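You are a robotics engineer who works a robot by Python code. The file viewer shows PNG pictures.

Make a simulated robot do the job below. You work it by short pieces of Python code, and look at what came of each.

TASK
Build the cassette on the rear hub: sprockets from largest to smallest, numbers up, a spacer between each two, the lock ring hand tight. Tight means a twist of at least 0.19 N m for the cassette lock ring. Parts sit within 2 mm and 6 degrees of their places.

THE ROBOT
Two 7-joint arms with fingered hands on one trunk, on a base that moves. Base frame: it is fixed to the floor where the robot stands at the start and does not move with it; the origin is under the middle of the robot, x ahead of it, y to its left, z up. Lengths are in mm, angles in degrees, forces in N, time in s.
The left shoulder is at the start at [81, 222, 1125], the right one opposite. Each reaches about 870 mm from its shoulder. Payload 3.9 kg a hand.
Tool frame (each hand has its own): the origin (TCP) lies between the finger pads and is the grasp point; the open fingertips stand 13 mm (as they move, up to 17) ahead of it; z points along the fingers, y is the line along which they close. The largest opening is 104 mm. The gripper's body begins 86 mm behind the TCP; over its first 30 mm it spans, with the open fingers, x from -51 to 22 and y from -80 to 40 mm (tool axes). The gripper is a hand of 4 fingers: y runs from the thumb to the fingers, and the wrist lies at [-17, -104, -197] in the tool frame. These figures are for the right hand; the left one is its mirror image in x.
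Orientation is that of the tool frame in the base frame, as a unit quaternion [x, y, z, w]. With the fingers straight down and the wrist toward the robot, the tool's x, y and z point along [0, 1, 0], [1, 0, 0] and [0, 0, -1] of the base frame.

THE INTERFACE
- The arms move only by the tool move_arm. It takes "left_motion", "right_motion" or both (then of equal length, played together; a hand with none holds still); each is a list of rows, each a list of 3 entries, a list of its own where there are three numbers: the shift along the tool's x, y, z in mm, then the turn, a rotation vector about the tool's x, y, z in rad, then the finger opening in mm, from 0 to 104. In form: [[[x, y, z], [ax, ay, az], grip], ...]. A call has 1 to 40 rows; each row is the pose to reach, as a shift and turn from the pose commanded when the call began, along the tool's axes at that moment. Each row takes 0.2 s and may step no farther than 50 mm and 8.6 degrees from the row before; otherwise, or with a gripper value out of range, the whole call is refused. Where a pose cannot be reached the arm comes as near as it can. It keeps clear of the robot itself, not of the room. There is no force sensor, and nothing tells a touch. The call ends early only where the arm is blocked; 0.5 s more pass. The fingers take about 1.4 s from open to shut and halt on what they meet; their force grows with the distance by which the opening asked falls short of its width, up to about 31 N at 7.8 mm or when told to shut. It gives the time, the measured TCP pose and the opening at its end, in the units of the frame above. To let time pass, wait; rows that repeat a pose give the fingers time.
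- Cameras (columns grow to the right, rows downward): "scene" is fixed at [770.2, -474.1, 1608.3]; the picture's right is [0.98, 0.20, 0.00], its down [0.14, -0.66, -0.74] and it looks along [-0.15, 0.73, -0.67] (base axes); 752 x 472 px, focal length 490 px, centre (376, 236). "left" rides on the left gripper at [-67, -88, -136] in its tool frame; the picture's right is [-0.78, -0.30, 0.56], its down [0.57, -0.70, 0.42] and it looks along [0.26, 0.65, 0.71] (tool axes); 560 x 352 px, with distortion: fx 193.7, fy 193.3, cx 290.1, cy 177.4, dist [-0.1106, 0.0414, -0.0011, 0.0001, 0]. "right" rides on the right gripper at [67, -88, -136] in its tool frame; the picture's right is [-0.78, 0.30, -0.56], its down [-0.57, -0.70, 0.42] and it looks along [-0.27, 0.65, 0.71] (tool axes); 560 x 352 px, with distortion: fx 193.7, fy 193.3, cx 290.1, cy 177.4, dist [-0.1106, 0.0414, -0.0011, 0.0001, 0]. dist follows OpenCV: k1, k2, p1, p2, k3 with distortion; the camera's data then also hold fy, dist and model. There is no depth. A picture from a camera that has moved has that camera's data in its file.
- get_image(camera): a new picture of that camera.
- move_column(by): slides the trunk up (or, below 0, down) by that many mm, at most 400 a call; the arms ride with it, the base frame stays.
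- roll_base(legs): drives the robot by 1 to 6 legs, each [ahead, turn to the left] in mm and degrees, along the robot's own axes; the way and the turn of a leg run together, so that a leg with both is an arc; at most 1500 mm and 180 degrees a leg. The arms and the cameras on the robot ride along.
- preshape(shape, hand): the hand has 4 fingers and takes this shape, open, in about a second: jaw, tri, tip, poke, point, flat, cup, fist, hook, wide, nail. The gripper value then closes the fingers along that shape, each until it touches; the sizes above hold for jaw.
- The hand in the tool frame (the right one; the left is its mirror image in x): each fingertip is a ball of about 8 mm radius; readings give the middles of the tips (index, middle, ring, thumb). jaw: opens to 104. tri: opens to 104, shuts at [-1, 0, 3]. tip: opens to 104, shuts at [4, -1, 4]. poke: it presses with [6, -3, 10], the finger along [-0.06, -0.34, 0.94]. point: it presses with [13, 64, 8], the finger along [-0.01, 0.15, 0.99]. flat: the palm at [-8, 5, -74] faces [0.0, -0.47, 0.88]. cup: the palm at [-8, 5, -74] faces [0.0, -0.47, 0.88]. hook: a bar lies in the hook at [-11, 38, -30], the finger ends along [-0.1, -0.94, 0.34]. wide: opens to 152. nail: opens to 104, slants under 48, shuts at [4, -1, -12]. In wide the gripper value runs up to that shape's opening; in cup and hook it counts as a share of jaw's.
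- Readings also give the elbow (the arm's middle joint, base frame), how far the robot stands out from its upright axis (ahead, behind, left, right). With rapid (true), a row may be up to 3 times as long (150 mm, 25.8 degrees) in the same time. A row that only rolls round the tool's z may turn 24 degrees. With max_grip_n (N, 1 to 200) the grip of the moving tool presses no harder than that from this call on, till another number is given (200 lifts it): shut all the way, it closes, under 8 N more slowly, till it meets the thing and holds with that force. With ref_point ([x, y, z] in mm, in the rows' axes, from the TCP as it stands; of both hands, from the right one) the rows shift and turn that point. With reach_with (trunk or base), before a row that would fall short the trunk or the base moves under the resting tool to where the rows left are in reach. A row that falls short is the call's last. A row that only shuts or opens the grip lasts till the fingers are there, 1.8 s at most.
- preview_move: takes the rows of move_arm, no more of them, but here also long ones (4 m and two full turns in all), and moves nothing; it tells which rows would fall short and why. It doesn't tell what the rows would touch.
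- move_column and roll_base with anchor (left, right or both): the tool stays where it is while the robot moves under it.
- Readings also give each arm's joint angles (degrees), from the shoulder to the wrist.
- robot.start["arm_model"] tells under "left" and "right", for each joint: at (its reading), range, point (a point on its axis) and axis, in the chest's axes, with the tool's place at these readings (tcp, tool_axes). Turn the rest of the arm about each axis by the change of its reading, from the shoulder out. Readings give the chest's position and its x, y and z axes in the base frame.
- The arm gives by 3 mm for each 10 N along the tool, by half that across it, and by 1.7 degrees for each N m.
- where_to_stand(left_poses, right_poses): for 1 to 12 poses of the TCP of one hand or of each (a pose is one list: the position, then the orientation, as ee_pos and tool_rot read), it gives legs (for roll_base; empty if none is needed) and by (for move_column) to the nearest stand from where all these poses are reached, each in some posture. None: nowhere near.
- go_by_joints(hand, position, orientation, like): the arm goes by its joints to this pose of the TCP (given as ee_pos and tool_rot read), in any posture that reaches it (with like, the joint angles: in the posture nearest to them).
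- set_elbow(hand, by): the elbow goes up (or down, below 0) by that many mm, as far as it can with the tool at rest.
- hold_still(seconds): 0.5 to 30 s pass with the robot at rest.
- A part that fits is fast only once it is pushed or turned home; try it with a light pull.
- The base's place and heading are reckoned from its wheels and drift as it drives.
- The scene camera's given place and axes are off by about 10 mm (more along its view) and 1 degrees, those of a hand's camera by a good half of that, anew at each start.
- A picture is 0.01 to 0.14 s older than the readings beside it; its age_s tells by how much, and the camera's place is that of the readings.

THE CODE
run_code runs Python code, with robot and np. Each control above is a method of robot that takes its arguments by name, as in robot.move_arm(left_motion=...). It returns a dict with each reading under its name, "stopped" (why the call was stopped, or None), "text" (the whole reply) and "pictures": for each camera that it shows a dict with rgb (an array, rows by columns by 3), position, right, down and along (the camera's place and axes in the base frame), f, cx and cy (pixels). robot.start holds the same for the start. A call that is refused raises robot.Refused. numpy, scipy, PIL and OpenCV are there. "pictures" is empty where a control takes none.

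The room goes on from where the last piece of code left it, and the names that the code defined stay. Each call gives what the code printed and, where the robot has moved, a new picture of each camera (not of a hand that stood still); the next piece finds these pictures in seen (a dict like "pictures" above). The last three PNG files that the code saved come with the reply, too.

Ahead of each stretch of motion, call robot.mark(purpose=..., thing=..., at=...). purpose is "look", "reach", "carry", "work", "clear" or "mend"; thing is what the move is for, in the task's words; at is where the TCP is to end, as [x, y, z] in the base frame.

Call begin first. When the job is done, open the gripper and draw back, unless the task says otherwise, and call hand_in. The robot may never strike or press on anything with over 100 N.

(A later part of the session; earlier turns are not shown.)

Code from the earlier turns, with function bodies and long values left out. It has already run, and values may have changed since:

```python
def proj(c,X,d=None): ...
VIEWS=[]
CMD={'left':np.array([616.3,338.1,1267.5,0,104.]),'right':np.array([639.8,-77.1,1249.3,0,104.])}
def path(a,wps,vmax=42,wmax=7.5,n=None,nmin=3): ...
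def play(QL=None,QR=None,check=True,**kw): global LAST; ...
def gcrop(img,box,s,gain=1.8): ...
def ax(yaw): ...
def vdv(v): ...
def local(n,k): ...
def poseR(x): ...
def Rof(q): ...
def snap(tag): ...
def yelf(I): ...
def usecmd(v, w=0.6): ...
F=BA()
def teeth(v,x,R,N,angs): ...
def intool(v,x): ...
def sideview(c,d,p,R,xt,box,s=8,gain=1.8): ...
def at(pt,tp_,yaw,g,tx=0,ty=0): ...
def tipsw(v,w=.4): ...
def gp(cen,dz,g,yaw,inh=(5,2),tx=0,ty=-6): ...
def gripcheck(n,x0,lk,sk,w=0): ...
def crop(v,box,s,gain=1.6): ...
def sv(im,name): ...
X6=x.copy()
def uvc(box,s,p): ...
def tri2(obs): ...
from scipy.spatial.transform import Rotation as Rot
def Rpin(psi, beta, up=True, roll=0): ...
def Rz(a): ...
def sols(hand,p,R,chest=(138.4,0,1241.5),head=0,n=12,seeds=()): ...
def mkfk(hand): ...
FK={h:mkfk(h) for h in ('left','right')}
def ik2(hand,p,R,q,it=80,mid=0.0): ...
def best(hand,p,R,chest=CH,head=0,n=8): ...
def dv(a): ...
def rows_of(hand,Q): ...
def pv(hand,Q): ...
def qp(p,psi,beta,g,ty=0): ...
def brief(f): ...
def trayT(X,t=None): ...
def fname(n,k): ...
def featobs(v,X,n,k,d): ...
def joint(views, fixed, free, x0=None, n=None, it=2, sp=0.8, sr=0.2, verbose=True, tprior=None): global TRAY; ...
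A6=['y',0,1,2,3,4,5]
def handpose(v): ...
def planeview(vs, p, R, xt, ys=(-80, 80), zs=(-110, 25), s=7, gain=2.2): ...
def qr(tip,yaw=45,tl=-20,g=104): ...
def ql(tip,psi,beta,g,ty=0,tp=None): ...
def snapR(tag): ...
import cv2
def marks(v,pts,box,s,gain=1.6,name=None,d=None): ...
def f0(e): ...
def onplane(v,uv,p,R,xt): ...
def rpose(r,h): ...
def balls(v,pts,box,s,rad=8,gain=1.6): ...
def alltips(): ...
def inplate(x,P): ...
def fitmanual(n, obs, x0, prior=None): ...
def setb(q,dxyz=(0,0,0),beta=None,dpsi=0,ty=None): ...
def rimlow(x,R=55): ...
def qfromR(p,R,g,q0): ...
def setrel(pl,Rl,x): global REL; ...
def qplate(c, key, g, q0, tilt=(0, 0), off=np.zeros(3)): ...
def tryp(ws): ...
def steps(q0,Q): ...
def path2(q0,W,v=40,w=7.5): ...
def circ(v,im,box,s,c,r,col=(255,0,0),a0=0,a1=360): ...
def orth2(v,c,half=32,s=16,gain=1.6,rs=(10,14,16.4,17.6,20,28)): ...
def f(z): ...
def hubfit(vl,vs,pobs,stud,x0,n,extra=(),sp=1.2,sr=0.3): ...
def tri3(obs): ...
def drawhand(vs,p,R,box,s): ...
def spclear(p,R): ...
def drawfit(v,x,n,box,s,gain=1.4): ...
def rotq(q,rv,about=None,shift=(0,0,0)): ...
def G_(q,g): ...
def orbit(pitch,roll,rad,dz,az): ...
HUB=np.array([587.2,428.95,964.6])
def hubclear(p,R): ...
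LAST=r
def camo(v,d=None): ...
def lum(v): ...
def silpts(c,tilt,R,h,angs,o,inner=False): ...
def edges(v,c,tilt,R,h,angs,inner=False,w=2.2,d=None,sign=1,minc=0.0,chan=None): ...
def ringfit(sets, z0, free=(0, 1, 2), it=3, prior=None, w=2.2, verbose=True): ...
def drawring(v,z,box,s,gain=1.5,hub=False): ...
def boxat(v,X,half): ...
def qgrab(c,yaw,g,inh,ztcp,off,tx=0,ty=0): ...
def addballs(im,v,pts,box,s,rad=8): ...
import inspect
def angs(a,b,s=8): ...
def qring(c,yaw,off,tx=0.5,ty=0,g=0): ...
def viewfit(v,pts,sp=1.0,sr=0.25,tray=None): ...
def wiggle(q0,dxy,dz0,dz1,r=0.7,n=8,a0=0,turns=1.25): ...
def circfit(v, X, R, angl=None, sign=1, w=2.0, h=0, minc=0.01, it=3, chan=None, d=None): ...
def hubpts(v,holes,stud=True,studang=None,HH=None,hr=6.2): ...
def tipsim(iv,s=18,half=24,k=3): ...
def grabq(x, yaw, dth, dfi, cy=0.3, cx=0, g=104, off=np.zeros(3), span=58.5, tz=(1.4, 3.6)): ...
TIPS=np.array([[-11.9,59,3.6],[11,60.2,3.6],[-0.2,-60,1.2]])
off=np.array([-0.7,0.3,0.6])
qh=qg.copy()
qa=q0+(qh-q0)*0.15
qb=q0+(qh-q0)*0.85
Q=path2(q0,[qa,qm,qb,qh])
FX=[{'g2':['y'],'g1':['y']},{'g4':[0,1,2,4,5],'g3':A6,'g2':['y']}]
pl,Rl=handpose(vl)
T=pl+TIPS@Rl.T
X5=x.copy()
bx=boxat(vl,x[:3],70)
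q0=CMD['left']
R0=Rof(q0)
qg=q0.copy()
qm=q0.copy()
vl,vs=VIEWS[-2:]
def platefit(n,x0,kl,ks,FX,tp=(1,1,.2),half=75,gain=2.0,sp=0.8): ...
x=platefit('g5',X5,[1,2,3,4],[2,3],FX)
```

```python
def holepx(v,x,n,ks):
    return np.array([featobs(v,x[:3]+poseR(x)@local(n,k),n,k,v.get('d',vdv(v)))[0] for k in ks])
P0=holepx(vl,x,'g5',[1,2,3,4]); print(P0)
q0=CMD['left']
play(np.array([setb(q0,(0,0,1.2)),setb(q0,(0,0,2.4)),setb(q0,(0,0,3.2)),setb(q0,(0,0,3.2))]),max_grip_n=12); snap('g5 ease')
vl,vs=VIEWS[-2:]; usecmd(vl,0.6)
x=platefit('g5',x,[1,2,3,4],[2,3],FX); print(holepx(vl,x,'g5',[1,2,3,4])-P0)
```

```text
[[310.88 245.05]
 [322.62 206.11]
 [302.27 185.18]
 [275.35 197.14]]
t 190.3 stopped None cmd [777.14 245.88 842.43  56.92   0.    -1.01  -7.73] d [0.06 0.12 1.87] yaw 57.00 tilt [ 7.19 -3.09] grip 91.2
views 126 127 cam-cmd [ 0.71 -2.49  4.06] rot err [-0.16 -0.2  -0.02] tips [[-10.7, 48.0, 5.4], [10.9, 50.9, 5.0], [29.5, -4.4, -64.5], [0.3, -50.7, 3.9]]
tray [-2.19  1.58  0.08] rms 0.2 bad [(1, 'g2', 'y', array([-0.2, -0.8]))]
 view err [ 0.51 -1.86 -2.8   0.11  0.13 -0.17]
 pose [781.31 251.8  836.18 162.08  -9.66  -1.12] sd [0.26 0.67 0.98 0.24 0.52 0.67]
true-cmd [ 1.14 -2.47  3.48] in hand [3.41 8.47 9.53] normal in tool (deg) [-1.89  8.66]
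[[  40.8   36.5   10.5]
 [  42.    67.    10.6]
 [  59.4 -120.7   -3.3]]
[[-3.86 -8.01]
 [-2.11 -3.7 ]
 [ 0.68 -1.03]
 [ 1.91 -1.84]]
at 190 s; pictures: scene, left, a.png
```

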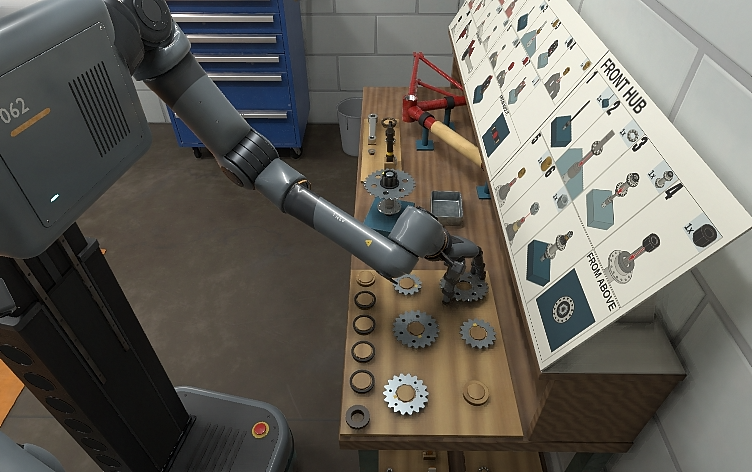

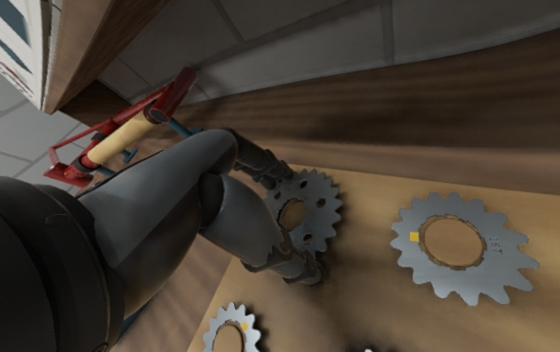

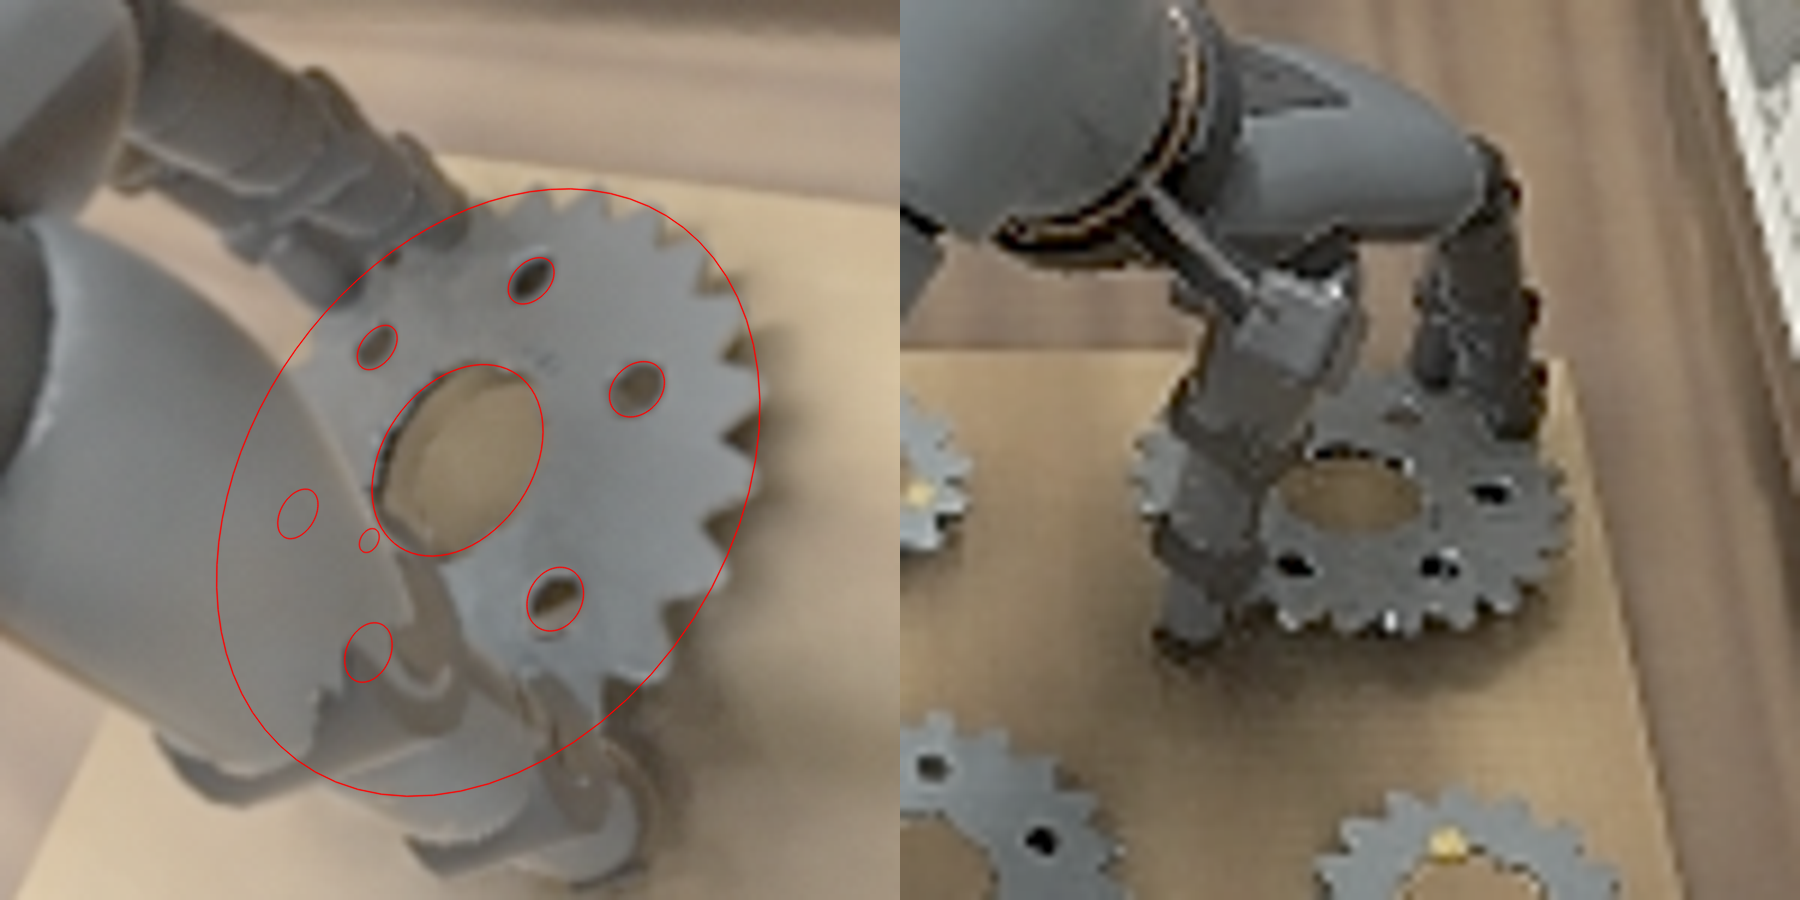

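```python
X5=x.copy()
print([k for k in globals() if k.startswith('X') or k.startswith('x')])
ims=[]
for i in (78,80,82,84):
    v,s_=VIEWS[i],VIEWS[i+1]; c=v['cmd'][:3]
    ims.append(np.vstack([np.array(gcrop(v['c']['rgb'],(220,120,380,280),3,1.8)),np.array(gcrop(s_['c']['rgb'],boxat(s_,c+[15,0,0],48),5,1.5))]))
sv(np.hstack(ims),'a.png')
```

```text
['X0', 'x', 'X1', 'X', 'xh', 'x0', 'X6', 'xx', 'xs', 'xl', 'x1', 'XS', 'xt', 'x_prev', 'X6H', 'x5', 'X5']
at 190 s; pictures: a.png
```

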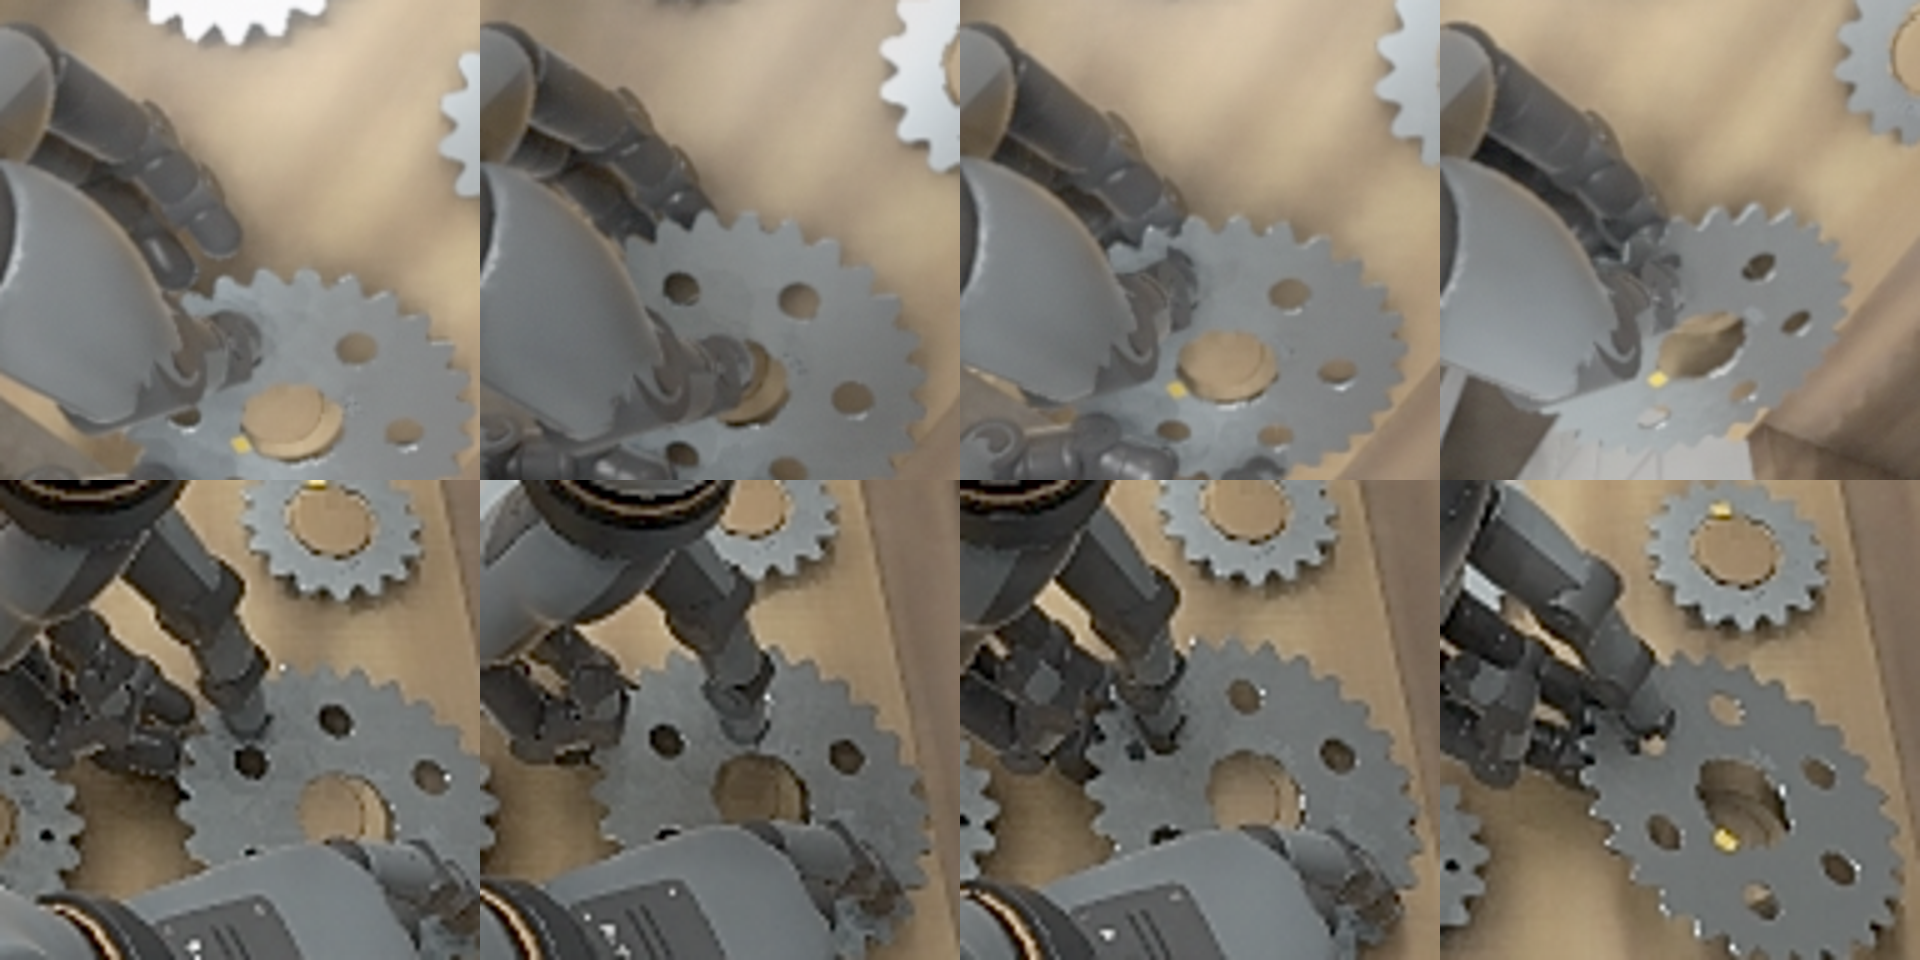

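```python
B=(220,120,380,280)
def sb(i): return boxat(VIEWS[i+1],VIEWS[i]['cmd'][:3]+[15,0,0],48)
OB={78:([(3,(356,348)),(2,(405,433)),(5,(185,418)),('y',(240,445))],[(4,(252,282)),(3,(335,240)),(2,(432,297))]),
    80:([(4,(202,288)),(3,(318,300)),(2,(372,398)),(1,(308,470)),(0,(202,457))],[(4,(186,260)),(2,(367,277))]),
    82:([(3,(329,294)),(2,(376,371)),(1,(316,436)),(0,(214,430)),('y',(217,390))],[(3,(285,215)),(2,(377,276))])}
for i,(ol,os_) in OB.items():
    v,s_=VIEWS[i],VIEWS[i+1]
    obs=[(v,k,uvc(B,3,p)) for k,p in ol]+[(s_,k,uvc(sb(i),5,p)) for k,p in os_]
    xx,sd,rms=fitmanual('g6',obs,X6)
    pl,Rl=handpose(v); T=pl+np.array(v['r']['left_fingertips'])[[0,1,3]]@Rl.T
    print(i,xx,sd,round(rms,2),'\n true-cmd',pl-v['cmd'][:3],'d' in v,np.array(v['r']['left_ee_pos'])-v['cmd'][:3],'\n',np.round(T,1),'\n',np.round(inplate(xx,T),1))
```

```text
78 [ 831.43   10.47  840.52 -108.52    2.15    8.13] [0.14 0.14 0.27 0.27 0.61 0.56] 0.24 
 true-cmd [0.99 0.07 2.54] True [-1.71 -0.36  1.06] 
 [[770.9  41.  840.6]
 [767.6  23.4 843.1]
 [794.4  29.6 864.5]] 
 [[ 67.1 153.1  -9.6]
 [ 64.8 168.6  -7. ]
 [ 44.7 153.6  17.8]]
80 [ 831.18   10.3   840.45 -108.98    4.1     8.79] [0.11 0.14 0.31 0.18 0.43 0.45] 0.27 
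 true-cmd [ 0.12 -0.29  2.  ] True [-3.64  0.52 -0.37] 
 [[784.4  39.6 838.7]
 [780.7  20.  838.8]
 [820.8  23.6 867.8]] 
 [[ 54.1 147.9 -11. ]
 [ 50.5 169.4 -10. ]
 [ 20.8 133.5  24.5]]
82 [ 828.04   10.07  843.5  -108.43    6.44   12.31] [0.15 0.16 0.31 0.22 0.37 0.5 ] 0.31 
 true-cmd [ 0.53 -0.18  0.37] True [-1.02  0.14 -0.55] 
 [[789.9  33.5 848.4]
 [786.7  14.2 848. ]
 [793.3  26.2 860.2]] 
 [[ 44.7 148.4  -5.9]
 [ 41.5 174.3  -4.9]
 [ 41.2 154.8   7.1]]
at 190 s; pictures: none, as the robot has not moved
```

```python
def profile(iv,xp,s=5,ry=(-75,85),rz=(-95,25),gain=1.9):
    v,s_=VIEWS[iv],VIEWS[iv+1]; pl,Rl=handpose(v)
    Y,Z=np.meshgrid(np.arange(ry[0],ry[1],1/s),np.arange(rz[0],rz[1],1/s)); P=pl+np.stack([0*Y+xp,Y,Z],-1)@Rl.T
    uv=proj(s_['c'],P.reshape(-1,3),vdv(s_))
    im=cv2.remap(s_['c']['rgb'],uv[:,0].reshape(Y.shape).astype('f4'),uv[:,1].reshape(Y.shape).astype('f4'),cv2.INTER_CUBIC)
    im=(255*(im/255.)**(1/gain)).astype('u1').copy()
    for y in range(-60,81,20):
        for z in range(-80,21,20): cv2.drawMarker(im,(int((y-ry[0])*s),int((z-rz[0])*s)),(0,255,0) if (y or z) else (255,0,0),cv2.MARKER_CROSS,6,1)
    for t,c in zip(v['r']['left_fingertips'],((255,0,0),(0,0,255),None,(255,255,0))):
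        if c: cv2.circle(im,(int((t[1]-ry[0])*s),int((t[2]-rz[0])*s)),int(8*s),c,1,cv2.LINE_AA)
    cv2.putText(im,'%d x=%d g=%.0f'%(iv,xp,v['cmd'][4]),(5,18),0,0.6,(255,255,255),2)
    return im
rows=[[profile(112,-12,4),profile(38,-11,4),profile(100,-8,4)],[profile(80,11,4),profile(76,11,4),profile(84,11,4)]]
sv(np.vstack([np.hstack(r) for r in rows]),'a.png')
```

```text
at 190 s; pictures: a.png
```

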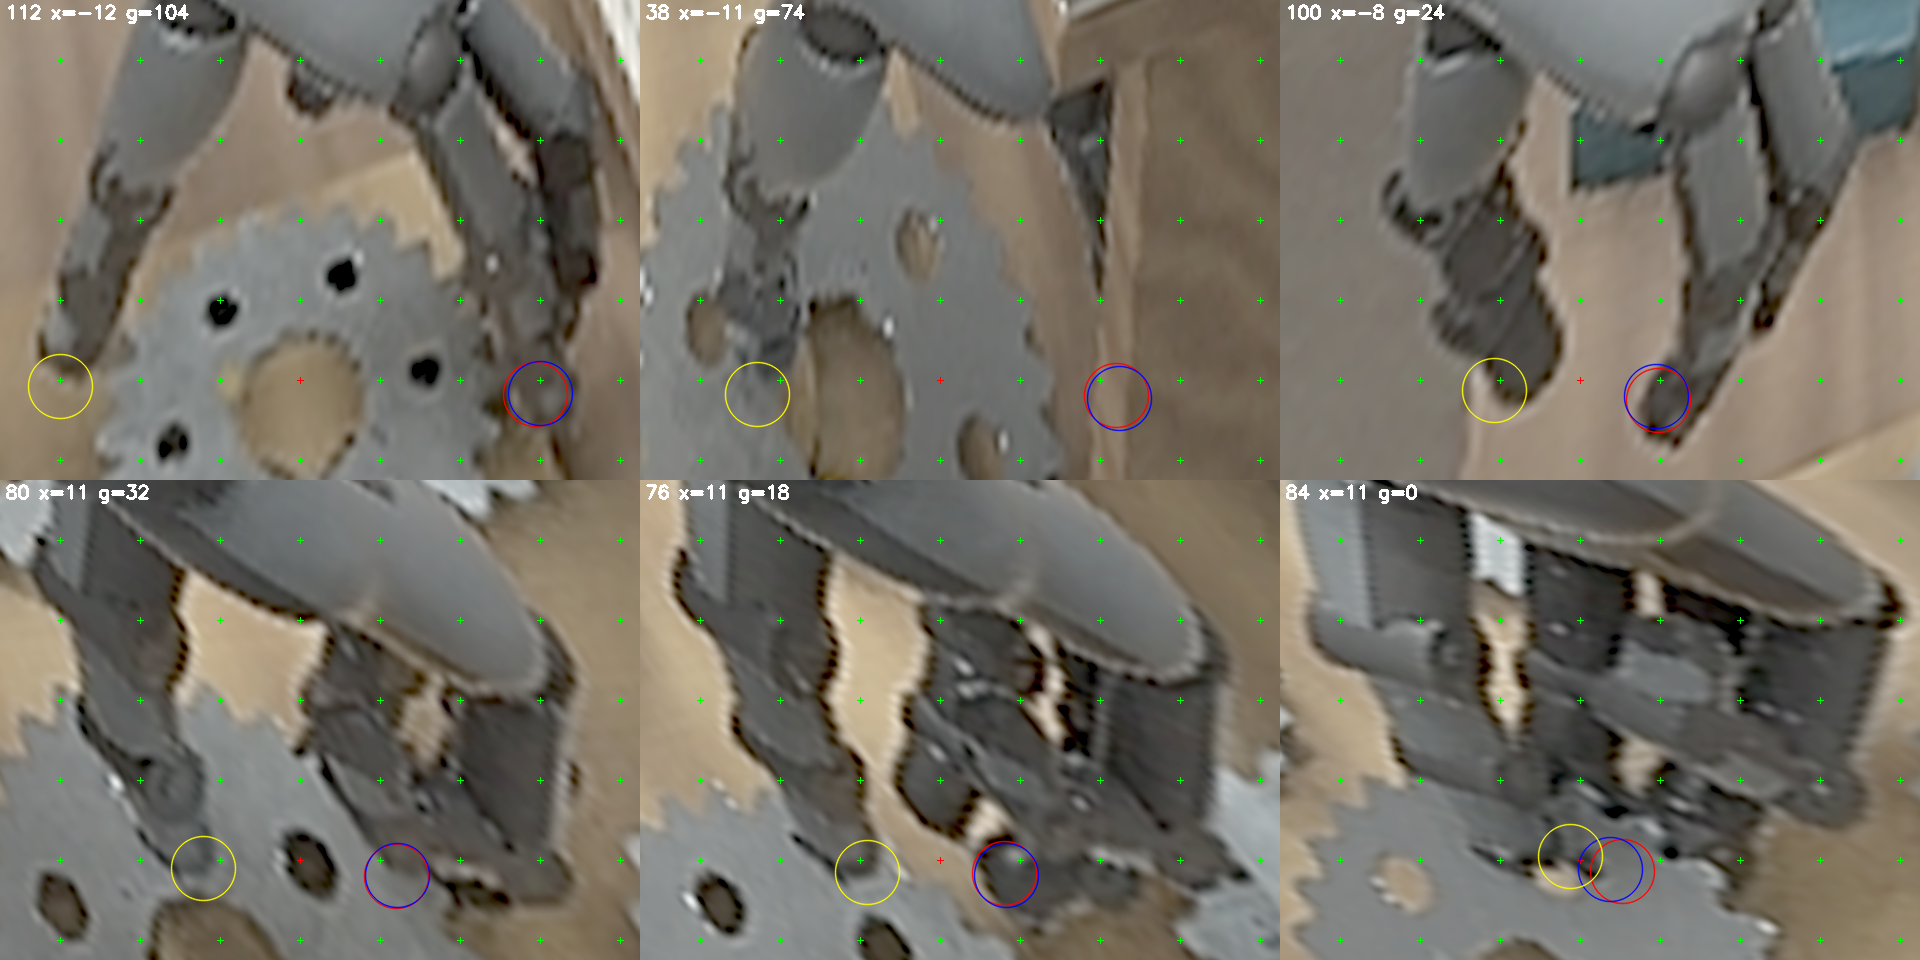

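```python
def dirq(c,a,r,z,g,tx,ty=0): return np.r_[c[0]+r*np.cos(np.radians(a)),c[1]+r*np.sin(np.radians(a)),z,a,g,tx,ty]
cP=np.array([787.4,249.6])
for a in (-110,-120,-135,-150):
    q0=CMD['left']
    W=[setb(q0,(0,0,25)),np.r_[750,230,885,0,60,0,0],np.r_[735,215,890,-70,40,15,0],dirq(cP,a,52,875,32,35),dirq(cP,a,35,853,32,35),dirq(cP,a,40,858,0,46),dirq(cP,a,46,882,0,60),
       np.r_[700,260,960,a+5,0,75,0],dirq(HUB,a+15,42,990,0,80),dirq(HUB,a+15,42,965,0,80)]
    print(a,pv('left',np.array(W))[:420],'\n')
print(LAST['left_joint angles'],[ (j['range']) for j in robot.start['arm_model']['left']['joints']] if 'joints' in robot.start['arm_model']['left'] else robot.start['arm_model']['left'].keys())
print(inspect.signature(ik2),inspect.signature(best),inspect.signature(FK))
```

```text
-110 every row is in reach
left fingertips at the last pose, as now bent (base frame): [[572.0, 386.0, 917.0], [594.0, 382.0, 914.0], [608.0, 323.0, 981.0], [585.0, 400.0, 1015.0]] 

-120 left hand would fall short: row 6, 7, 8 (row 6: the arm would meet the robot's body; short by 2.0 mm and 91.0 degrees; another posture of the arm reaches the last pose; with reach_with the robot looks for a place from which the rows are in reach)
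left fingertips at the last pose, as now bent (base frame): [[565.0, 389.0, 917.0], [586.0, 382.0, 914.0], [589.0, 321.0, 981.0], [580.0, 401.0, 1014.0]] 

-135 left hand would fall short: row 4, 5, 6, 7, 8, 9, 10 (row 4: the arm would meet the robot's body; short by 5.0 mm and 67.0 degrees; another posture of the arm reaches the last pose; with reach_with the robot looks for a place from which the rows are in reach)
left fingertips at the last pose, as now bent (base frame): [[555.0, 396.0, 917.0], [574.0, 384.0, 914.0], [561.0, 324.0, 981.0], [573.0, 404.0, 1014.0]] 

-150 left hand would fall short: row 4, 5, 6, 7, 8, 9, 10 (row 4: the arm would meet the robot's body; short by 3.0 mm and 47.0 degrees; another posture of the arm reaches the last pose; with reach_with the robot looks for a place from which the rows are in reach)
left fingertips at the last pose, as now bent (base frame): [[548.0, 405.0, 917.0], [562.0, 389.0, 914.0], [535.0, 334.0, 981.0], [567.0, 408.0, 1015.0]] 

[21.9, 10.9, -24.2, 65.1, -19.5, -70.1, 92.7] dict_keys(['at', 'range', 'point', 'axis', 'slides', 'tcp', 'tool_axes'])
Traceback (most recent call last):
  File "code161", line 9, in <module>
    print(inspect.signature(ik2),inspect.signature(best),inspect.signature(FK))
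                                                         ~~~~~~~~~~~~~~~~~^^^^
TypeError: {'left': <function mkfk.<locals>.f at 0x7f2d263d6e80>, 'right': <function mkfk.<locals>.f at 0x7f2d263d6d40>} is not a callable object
at 190 s; pictures: scene
```

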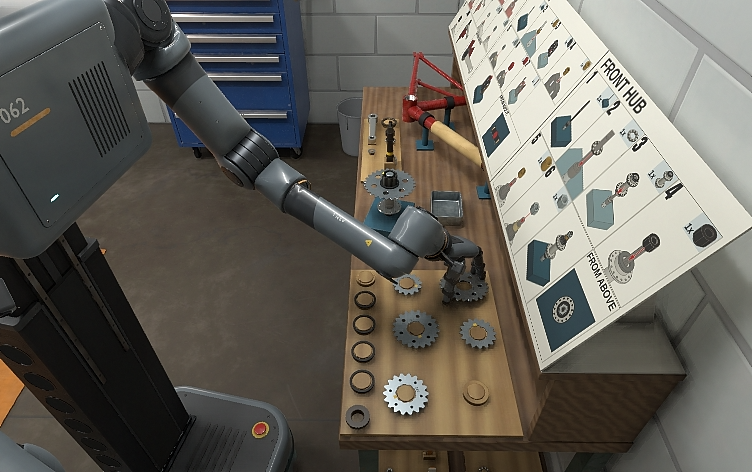

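```python
CH=np.array([138.0,0,1338.])
np.set_printoptions(suppress=True,linewidth=170,precision=2)
for a in (-100,-110,-120,-135):
    for nm,q in (('under',dirq(cP,a,35,853,32,35)),('lift',dirq(cP,a,46,882,0,60)),('lift80',dirq(cP,a,70,900,0,78)),('hub',dirq(HUB,a+15,42,975,0,80))):
        o=best('left',q[:3],Rof(q),chest=CH,n=14); seen_=set(); s=''
        for mg,qq,el in o:
            key=(qq[5]>0,qq[4]>0,qq[6]>0)
            if key in seen_: continue
            seen_.add(key); s+='\n     mg %3.0f q %s el %s'%(mg,np.round(qq),np.round(el))
        print(a,nm,s)
```

```text
-100 under 
     mg  41 q [ 59.  24. -73.  43.  77. -66. -70.] el [ 480.  266. 1215.]
     mg  12 q [ 67. -11. 101.  43. 108.  68.  56.] el [ 472.  143. 1214.]
     mg   8 q [ 64.  18. -92.  10. -72.  63.  81.] el [ 487.  231. 1221.]
-100 lift 
     mg  38 q [ 63.  15. -84.  42.  59. -76. -52.] el [ 483.  221. 1213.]
     mg  10 q [  68.   10.  -81.   12. -113.   70.  104.] el [ 491.  186. 1233.]
     mg   8 q [ 54. -15.  50.  42. 117.  75.  80.] el [ 442.  131. 1176.]
-100 lift80 
-100 hub 
     mg  25 q [  71.   60.  -99.   88. -118.   90.  146.] el [ 444.  411. 1328.]
     mg  21 q [  67.   63. -103.  108.   58.  -94.  -16.] el [ 429.  425. 1316.]
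     mg  14 q [   9.   -6.   -0.   88.  -49. -101.  -89.] el [ 284.  191. 1059.]
     mg  11 q [  9. -12.  16. 106. 123.  97.  68.] el [ 278.  166. 1061.]
-110 under 
     mg  49 q [ 59.  28. -76.  51.  78. -66. -76.] el [ 477.  288. 1220.]
     mg  21 q [ 64.  25. -88.  23. -79.  62.  78.] el [ 487.  265. 1229.]
     mg   7 q [ 63. -16.  91.  50. 116.  72.  44.] el [ 457.  128. 1199.]
-110 lift 
     mg  40 q [ 60.  24. -85.  58.  55. -75. -53.] el [ 480.  267. 1215.]
     mg  33 q [  70.   22.  -95.   35. -105.   66.  108.] el [ 500.  242. 1252.]
     mg   7 q [ 41. -16.  32.  57. 131.  78.  68.] el [ 404.  133. 1135.]
     mg   6 q [ 45. -17.  21.  37. -46. -75. -91.] el [ 414.  119. 1151.]
-110 lift80 
     mg  30 q [ 60.  13. -89.  50.  42. -85. -46.] el [ 473.  214. 1195.]
     mg  26 q [  72.    9. -103.   28. -115.   75.  119.] el [ 494.  179. 1243.]
     mg   8 q [ 39. -15.  12.  51. 124.  81.  85.] el [ 400.  133. 1132.]
-110 hub 
     mg  26 q [  69.   64.  -97.   97. -126.   89.  143.] el [ 429.  427. 1329.]
     mg  17 q [  2.  -2.  -7.  96. -45. -98. -94.] el [ 247.  209. 1050.]
     mg  14 q [  47.   66.  -83.  114.   40. -101.  -27.] el [ 380.  452. 1264.]
     mg  12 q [  1. -11.  11. 113. 129.  93.  62.] el [ 240.  175. 1053.]
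-120 under 
     mg  46 q [ 55.  30. -69.  57.  71. -69. -84.] el [ 465.  304. 1206.]
     mg  29 q [ 61.  29. -80.  31. -88.  63.  72.] el [ 482.  287. 1228.]
     mg   4 q [ 61. -19.  88.  56. 119.  74.  32.] el [ 446.  115. 1191.]
-120 lift 
     mg  41 q [ 58.  31. -85.  70.  50. -74. -57.] el [ 472.  301. 1216.]
     mg  13 q [ 32. -10.  -4.  53. -27. -80. -99.] el [ 381.  152. 1110.]
-120 lift80 
     mg  41 q [  75.   19. -106.   49. -120.   72.  123.] el [ 505.  224. 1266.]
     mg  30 q [ 58.  23. -91.  67.  36. -85. -47.] el [ 470.  266. 1198.]
     mg  27 q [ 33.   4. -43.  56. -14. -87. -74.] el [ 388.  206. 1106.]
     mg  10 q [ 26. -13.   2.  68. 130.  80.  73.] el [ 353.  148. 1094.]
-120 hub 
     mg  26 q [  63.   69.  -92.  106. -135.   89.  138.] el [ 405.  447. 1322.]
     mg  21 q [ -5.   3. -12. 104. -41. -94. -99.] el [ 209.  233. 1048.]
     mg  20 q [ 48.  70. -90. 120.  34. -95. -29.] el [ 370.  464. 1283.]
     mg  14 q [ -7.  -9.   8. 119. 135.  88.  55.] el [ 203.  184. 1050.]
-135 under 
     mg  46 q [ 53.  35. -70.  64.  71. -69. -96.] el [ 457.  326. 1207.]
     mg  38 q [ 60.  34. -81.  40. -90.  63.  61.] el [ 475.  312. 1232.]
     mg   2 q [ 53. -21.  74.  62. 129.  80.  17.] el [ 425.  114. 1165.]
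-135 lift 
     mg  50 q [  70.   37.  -97.   63. -114.   58.  100.] el [ 491.  316. 1277.]
     mg  45 q [ 55.  39. -86.  82.  44. -70. -66.] el [ 455.  344. 1219.]
     mg   7 q [ 22. -16.  18.  79. 146.  77.  38.] el [ 334.  145. 1085.]
-135 lift80 
     mg  33 q [  75.   30. -107.   70. -131.   68.  124.] el [ 505.  277. 1286.]
     mg  33 q [ 50.  34. -87.  83.  21. -82. -55.] el [ 444.  326. 1187.]
     mg  33 q [ 22.  13. -44.  74. -17. -82. -86.] el [ 342.  257. 1080.]
     mg  13 q [ 12. -10.  -3.  85. 138.  72.  56.] el [ 293.  168. 1065.]
-135 hub 
     mg  28 q [ -15.   15.  -18.  115.  -32.  -87. -103.] el [ 157.  290. 1060.]
     mg  18 q [  58.   77.  -91.  118. -146.   84.  131.] el [ 372.  470. 1330.]
     mg  16 q [-18.  -6.   8. 127. 148.  78.  43.] el [ 149.  197. 1054.]
at 190 s; pictures: none, as the robot has not moved
```

```python
q0=CMD['left']
robot.mark(purpose='mend',thing='second-largest sprocket',at=[782.0,244.0,841.0])
qa=G_(setb(q0,(0,0,-0.8)),89); qa[5]+=0.5
qb=G_(setb(q0,(2.5,-0.9,-1.2)),89); qb[5]+=0.8
qc=G_(setb(q0,(5.3,-1.9,-1.4)),89); qc[5]+=1.0
play(np.array([qa,qa,qb,qc])); snap('g5 dragged')
vl,vs=VIEWS[-2:]; usecmd(vl,0.6)
x=platefit('g5',np.r_[785,250,837.5,162,-8.5,-4],[1,2,3,4],[1,2,3],FX); print('peg',trayT(F['g5']))
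```

```text
t 191.6 stopped None cmd [782.44 243.98 841.03  56.92  89.    -0.01  -7.73] d [-0.34  0.42  2.27] yaw 57.07 tilt [ 6.79 -4.03] grip 91.6
views 128 129 cam-cmd [-0.36 -0.97  3.48] rot err [-0.27 -0.26 -0.15] tips [[-11.1, 45.8, 6.6], [10.6, 50.6, 3.8], [30.2, -4.2, -64.1], [0.2, -52.5, 4.5]]
tray [-2.11  1.57  0.04] rms 0.22 bad [(1, 'g2', 'y', array([-0.1, -0.8])), (1, None, 1, array([0.7, 0.1]))]
 view err [ 0.47 -2.29 -2.62  0.15  0.12 -0.18]
 pose [785.61 249.57 838.1  160.73 -10.11   3.52] sd [0.23 0.6  0.79 0.24 0.49 0.61]
true-cmd [ 1.31 -1.71  3.61] in hand [3.32 7.1  6.17] normal in tool (deg) [-5.55 10.68]
[[  40.5   36.     8.2]
 [  43.1   66.9    9.7]
 [  59.  -120.3   -9.2]]
peg [783.05 241.58 838.14]
at 192 s; pictures: scene, left, a.png
```

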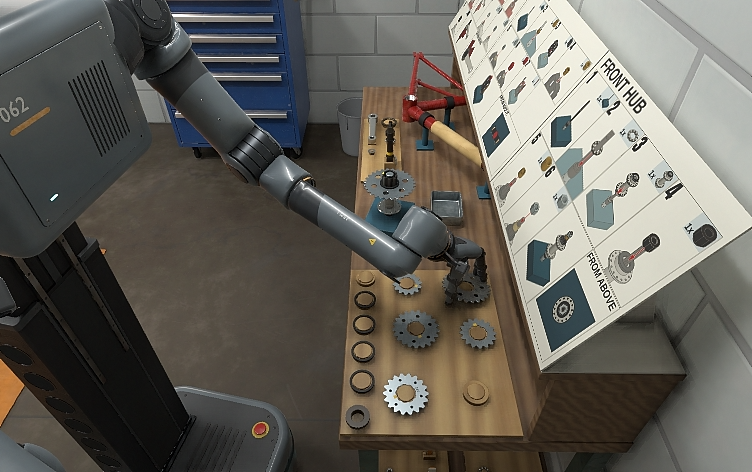

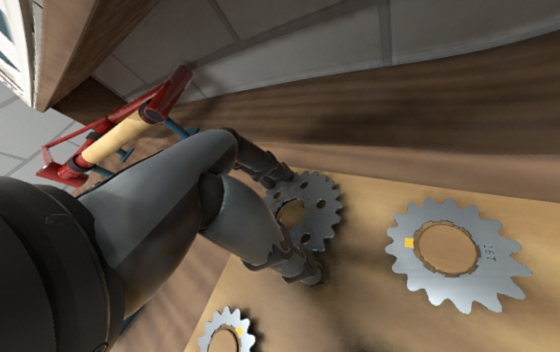

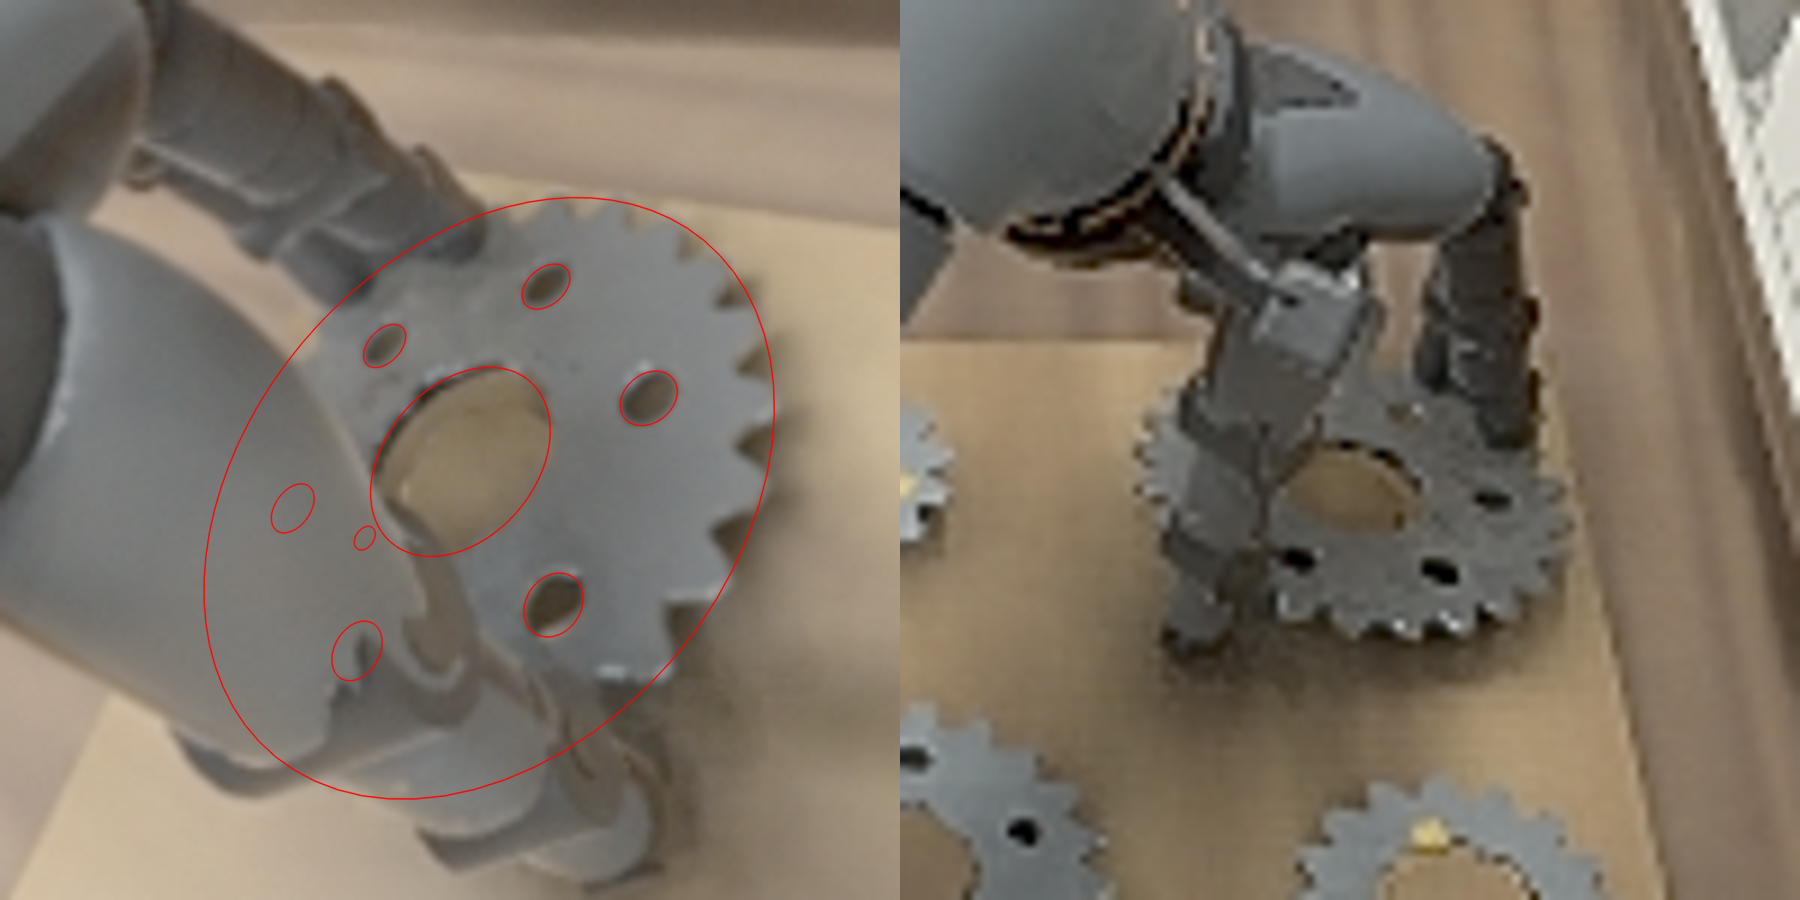

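```python
X5=x.copy(); cP=X5[:2].copy(); A5=-110
q0=CMD['left']; xh,yh=ax(q0[3])
R1=np.array([G_(setb(q0,[0,0,3]-1.5*yh),89),G_(setb(q0,[0,0,7]-3.5*yh),89),G_(setb(q0,[0,0,15]-6*yh),92),G_(setb(q0,[0,0,28]-10*yh),92)])
qpre=dirq(cP,A5,52,862,32,35)
W=[np.r_[760,222,882,35,80,2,-5],np.r_[742,208,890,-20,55,14,0],np.r_[750,200,885,-80,36,28,0],dirq(cP,A5+2,55,873,32,34),qpre]
Q=path2(R1[-1],W,w=8.0); print(len(Q),steps(R1[-1],Q))
rest=[dirq(cP,A5,35,853,32,35),dirq(cP,A5,40,858,0,46),dirq(cP,A5,46,882,0,60),dirq(cP,A5,70,905,0,75),np.r_[700,260,960,A5+5,0,78,0],dirq(HUB,A5+16,42,990,0,80),dirq(HUB,A5+16,42,965,0,80)]
print(pv('left',np.vstack([R1,Q,rest]))[:500])
def boardclear(q):
    R=Rof(q); P=[(q[:3]+R@p,r) for p,r in (((17,-104,-197),46),((15,-75,-160),44),((12,-50,-130),42),((-67,-88,-136),24),((30,20,-85),22),((-10,25,-80),16),((11,58,-40),10))]
    e0=np.array([889,-52]); u=np.array([800,362])-e0; u=u/np.linalg.norm(u); n=np.array([-u[1],u[0]]); out=[]
    for p,r in P:
        h=(p[:2]-e0)@n; z=p[2]   # h>0: on the robot's side of the edge
        d=[np.hypot(h-hh,z-zz) for hh,zz in [(0,1003),(0,1012),(0,1022)]+[(-s,1022+s*1.2) for s in range(5,120,5)]+[(-s,1003) for s in range(5,100,5)]]
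        out.append(min(d)-r)
    return round(min(out))
print([boardclear(q) for q in np.vstack([R1,Q,rest])])
```

```text
24 (np.float64(11.937189139525808), np.float64(7.841938347839496))
every row is in reach
left fingertips at the last pose, as now bent (base frame): [[573.0, 386.0, 919.0], [595.0, 381.0, 914.0], [610.0, 323.0, 980.0], [585.0, 400.0, 1016.0]]
[49, 50, 51, 46, 45, 44, 43, 43, 43, 43, 39, 36, 34, 32, 31, 30, 31, 32, 35, 32, 30, 29, 30, 29, 26, 25, 27, 26, 16, 36, 57, 84, 118, 180, 184]
at 192 s; pictures: scene
```

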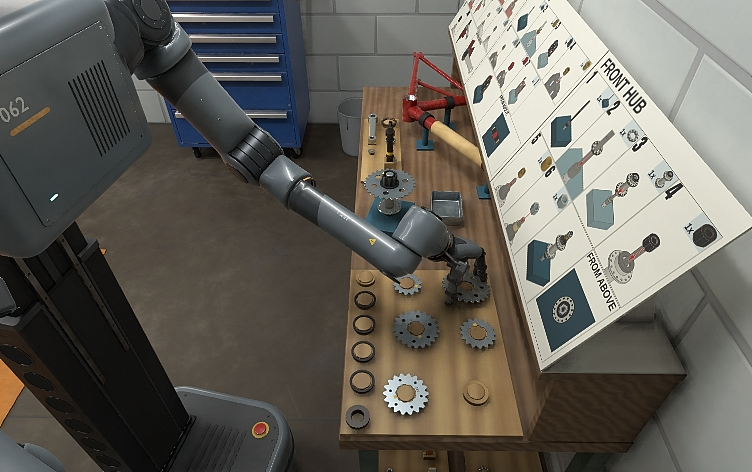

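```python
robot.mark(purpose='mend',thing='second-largest sprocket',at=[float(a) for a in dirq(cP,A5,35,853,32,35)[:3]])
play(np.vstack([R1,Q])); snap('g5 prepinch'); print(LAST['left_joint angles'],LAST['left_elbow'])
vl,vs=VIEWS[-2:]; usecmd(vl,0.6)
sv(gcrop(vl['c']['rgb'],(0,0,560,352),2.5,1.7),'b.png')
sv(drawfit(vl,X5,'g5',boxat(vl,X5[:3],80),5.5,1.8),'a.png')
```

```text
t 197.6 stopped None cmd [ 767.82  200.7   862.   -110.     32.     35.      0.  ] d [-0.82 -0.2   1.3 ] yaw -110.11 tilt [11.47 30.81] grip 33.1
views 130 131 cam-cmd [-0.84  0.68  2.43] rot err [0.01 0.18 0.1 ] tips [[-8.9, 23.7, 3.8], [11.2, 23.9, 3.5], [30.1, -7.6, -54.5], [-0.4, -26.0, 2.8]]
[49.2, 24.9, -54.4, 56.6, 57.9, -76.5, -75.8] [457.0, 286.1, 1175.6]
at 198 s; pictures: scene, left, b.png, a.png
```

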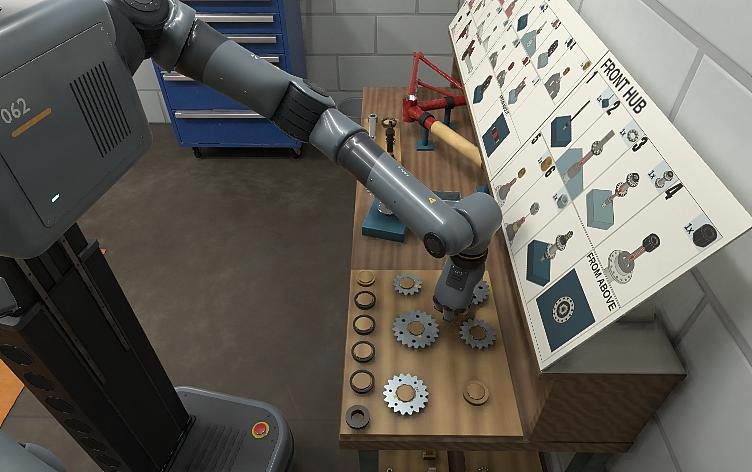

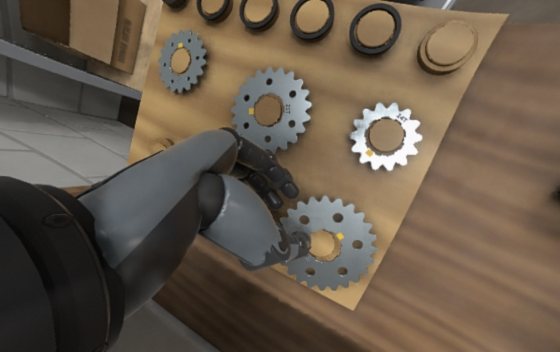

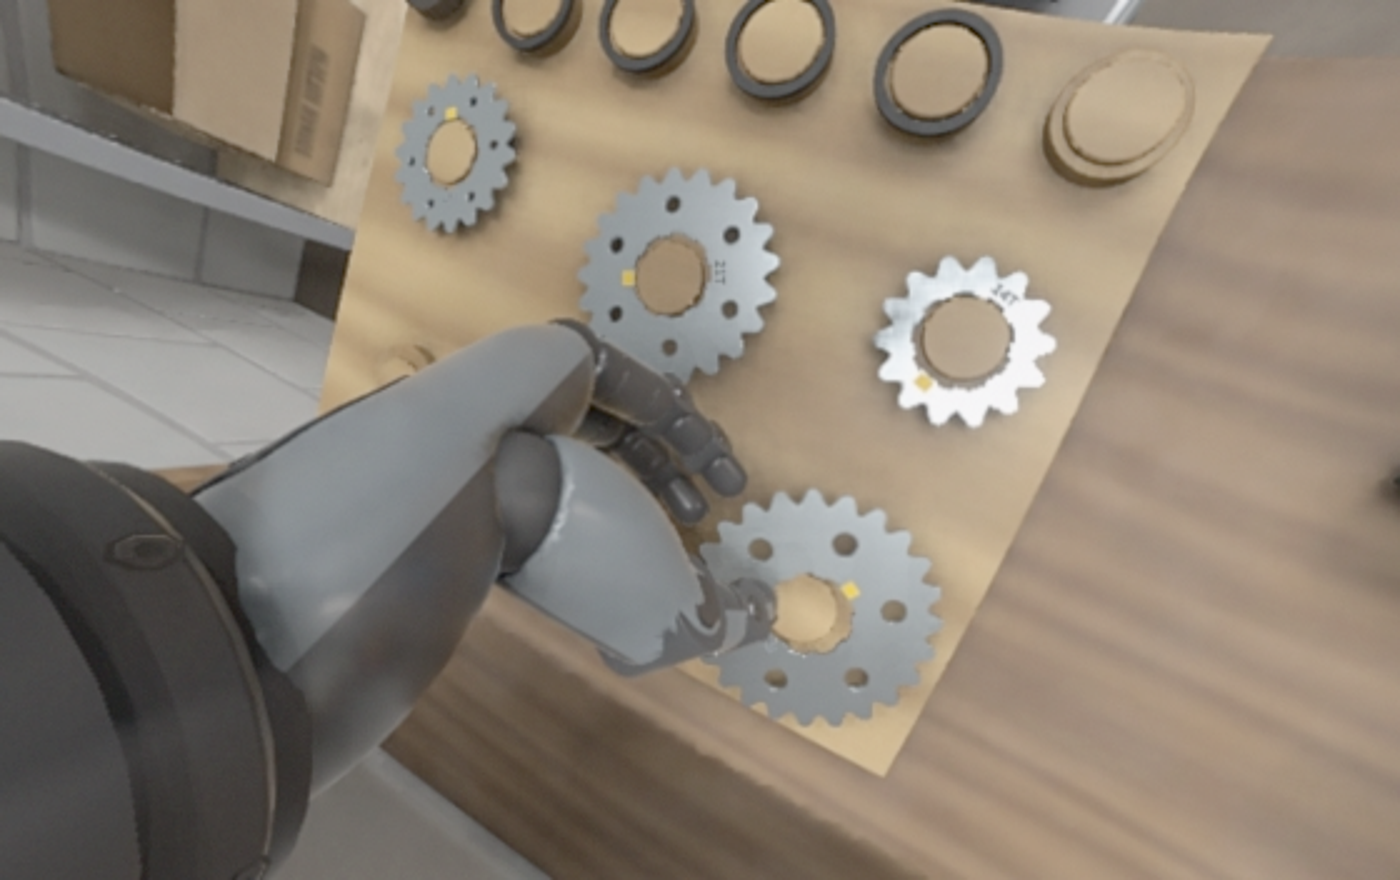

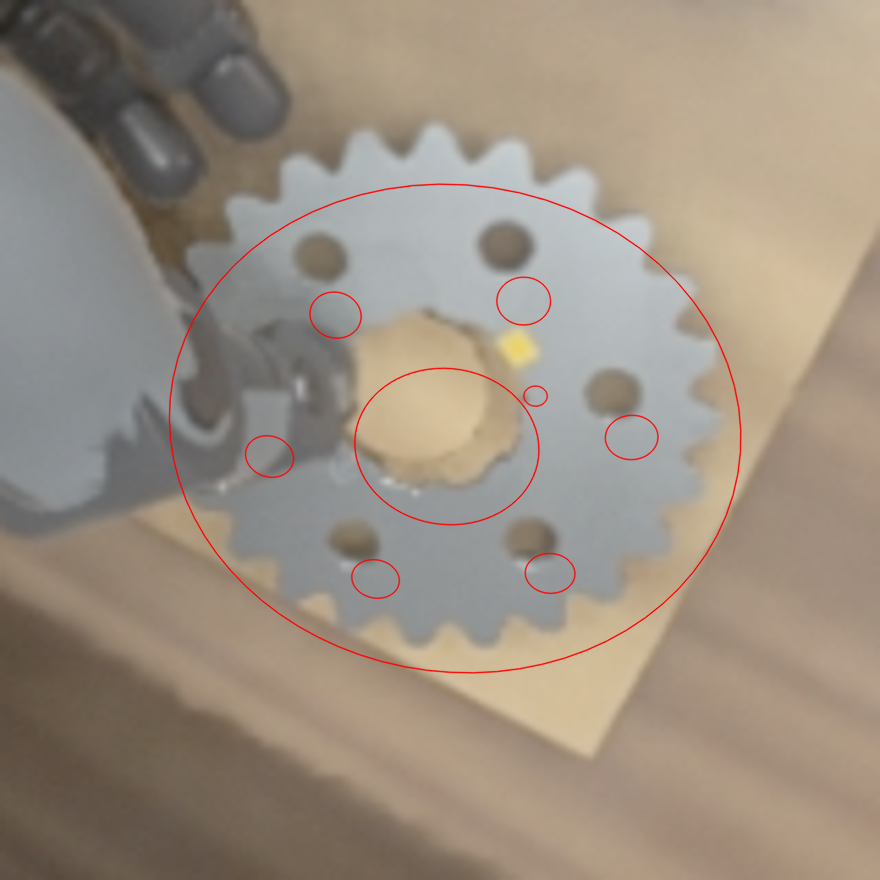

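```python
bx=boxat(vl,X5[:3],80)
joint([vl,vs],[{'g4':A6,'g3':A6,'g1':['y']},{'g3':A6,'g4':[1,2,3,4,5],'g1':['y']}],None,tprior=np.array([1,1,.2]))
obs=[(vl,k,uvc(bx,5.5,p)) for k,p in ((1,(321,256)),(0,(506,245)),(5,(613,392)),(4,(530,540)),(3,(353,540)),('y',(518,349)))]
x,sd,rms=fitmanual('g5',obs,X5); print(x,sd,rms)
FX=[{'g4':A6,'g3':A6,'g1':['y']},{'g3':A6,'g4':[1,2,3,4,5],'g1':['y']}]
x=platefit('g5',x,['y',0,1,3,4,5],[],FX); print('peg',trayT(F['g5']))
sv(orth2(vl,x[:3],half=75,s=6,gain=1.5,rs=(16.4,45,51)),'b.png')
```

```text
tray [-2.31  1.62  0.13] rms 0.19 bad [(1, 'g1', 'y', array([1. , 0.5]))]
 view err [ 0.82  2.84 -2.74 -0.1  -0.13 -0.06]
[782.07 244.55 840.63 159.81  -5.45  -0.25] [0.37 0.19 0.96 0.24 0.88 0.73] 0.17734779211700039
tray [-2.33  1.63  0.14] rms 0.17 bad [(1, 'g1', 'y', array([0.9, 0.5]))]
 view err [ 0.84  2.81 -2.75 -0.11 -0.12 -0.07]
 pose [782.24 244.87 840.75 160.2   -5.84  -0.13] sd [0.43 0.27 0.93 0.21 0.71 0.6 ]
true-cmd [0.66 2.69 3.1 ] in hand [ -1.43 -21.8   45.  ] normal in tool (deg) [ -1.88 -37.15]
[[  61.8 -116.9    2.1]
 [  63.   -98.4    1.5]
 [  24.3 -104.9   34.8]]
peg [782.59 241.75 838.14]
at 198 s; pictures: a.png, b.png
```

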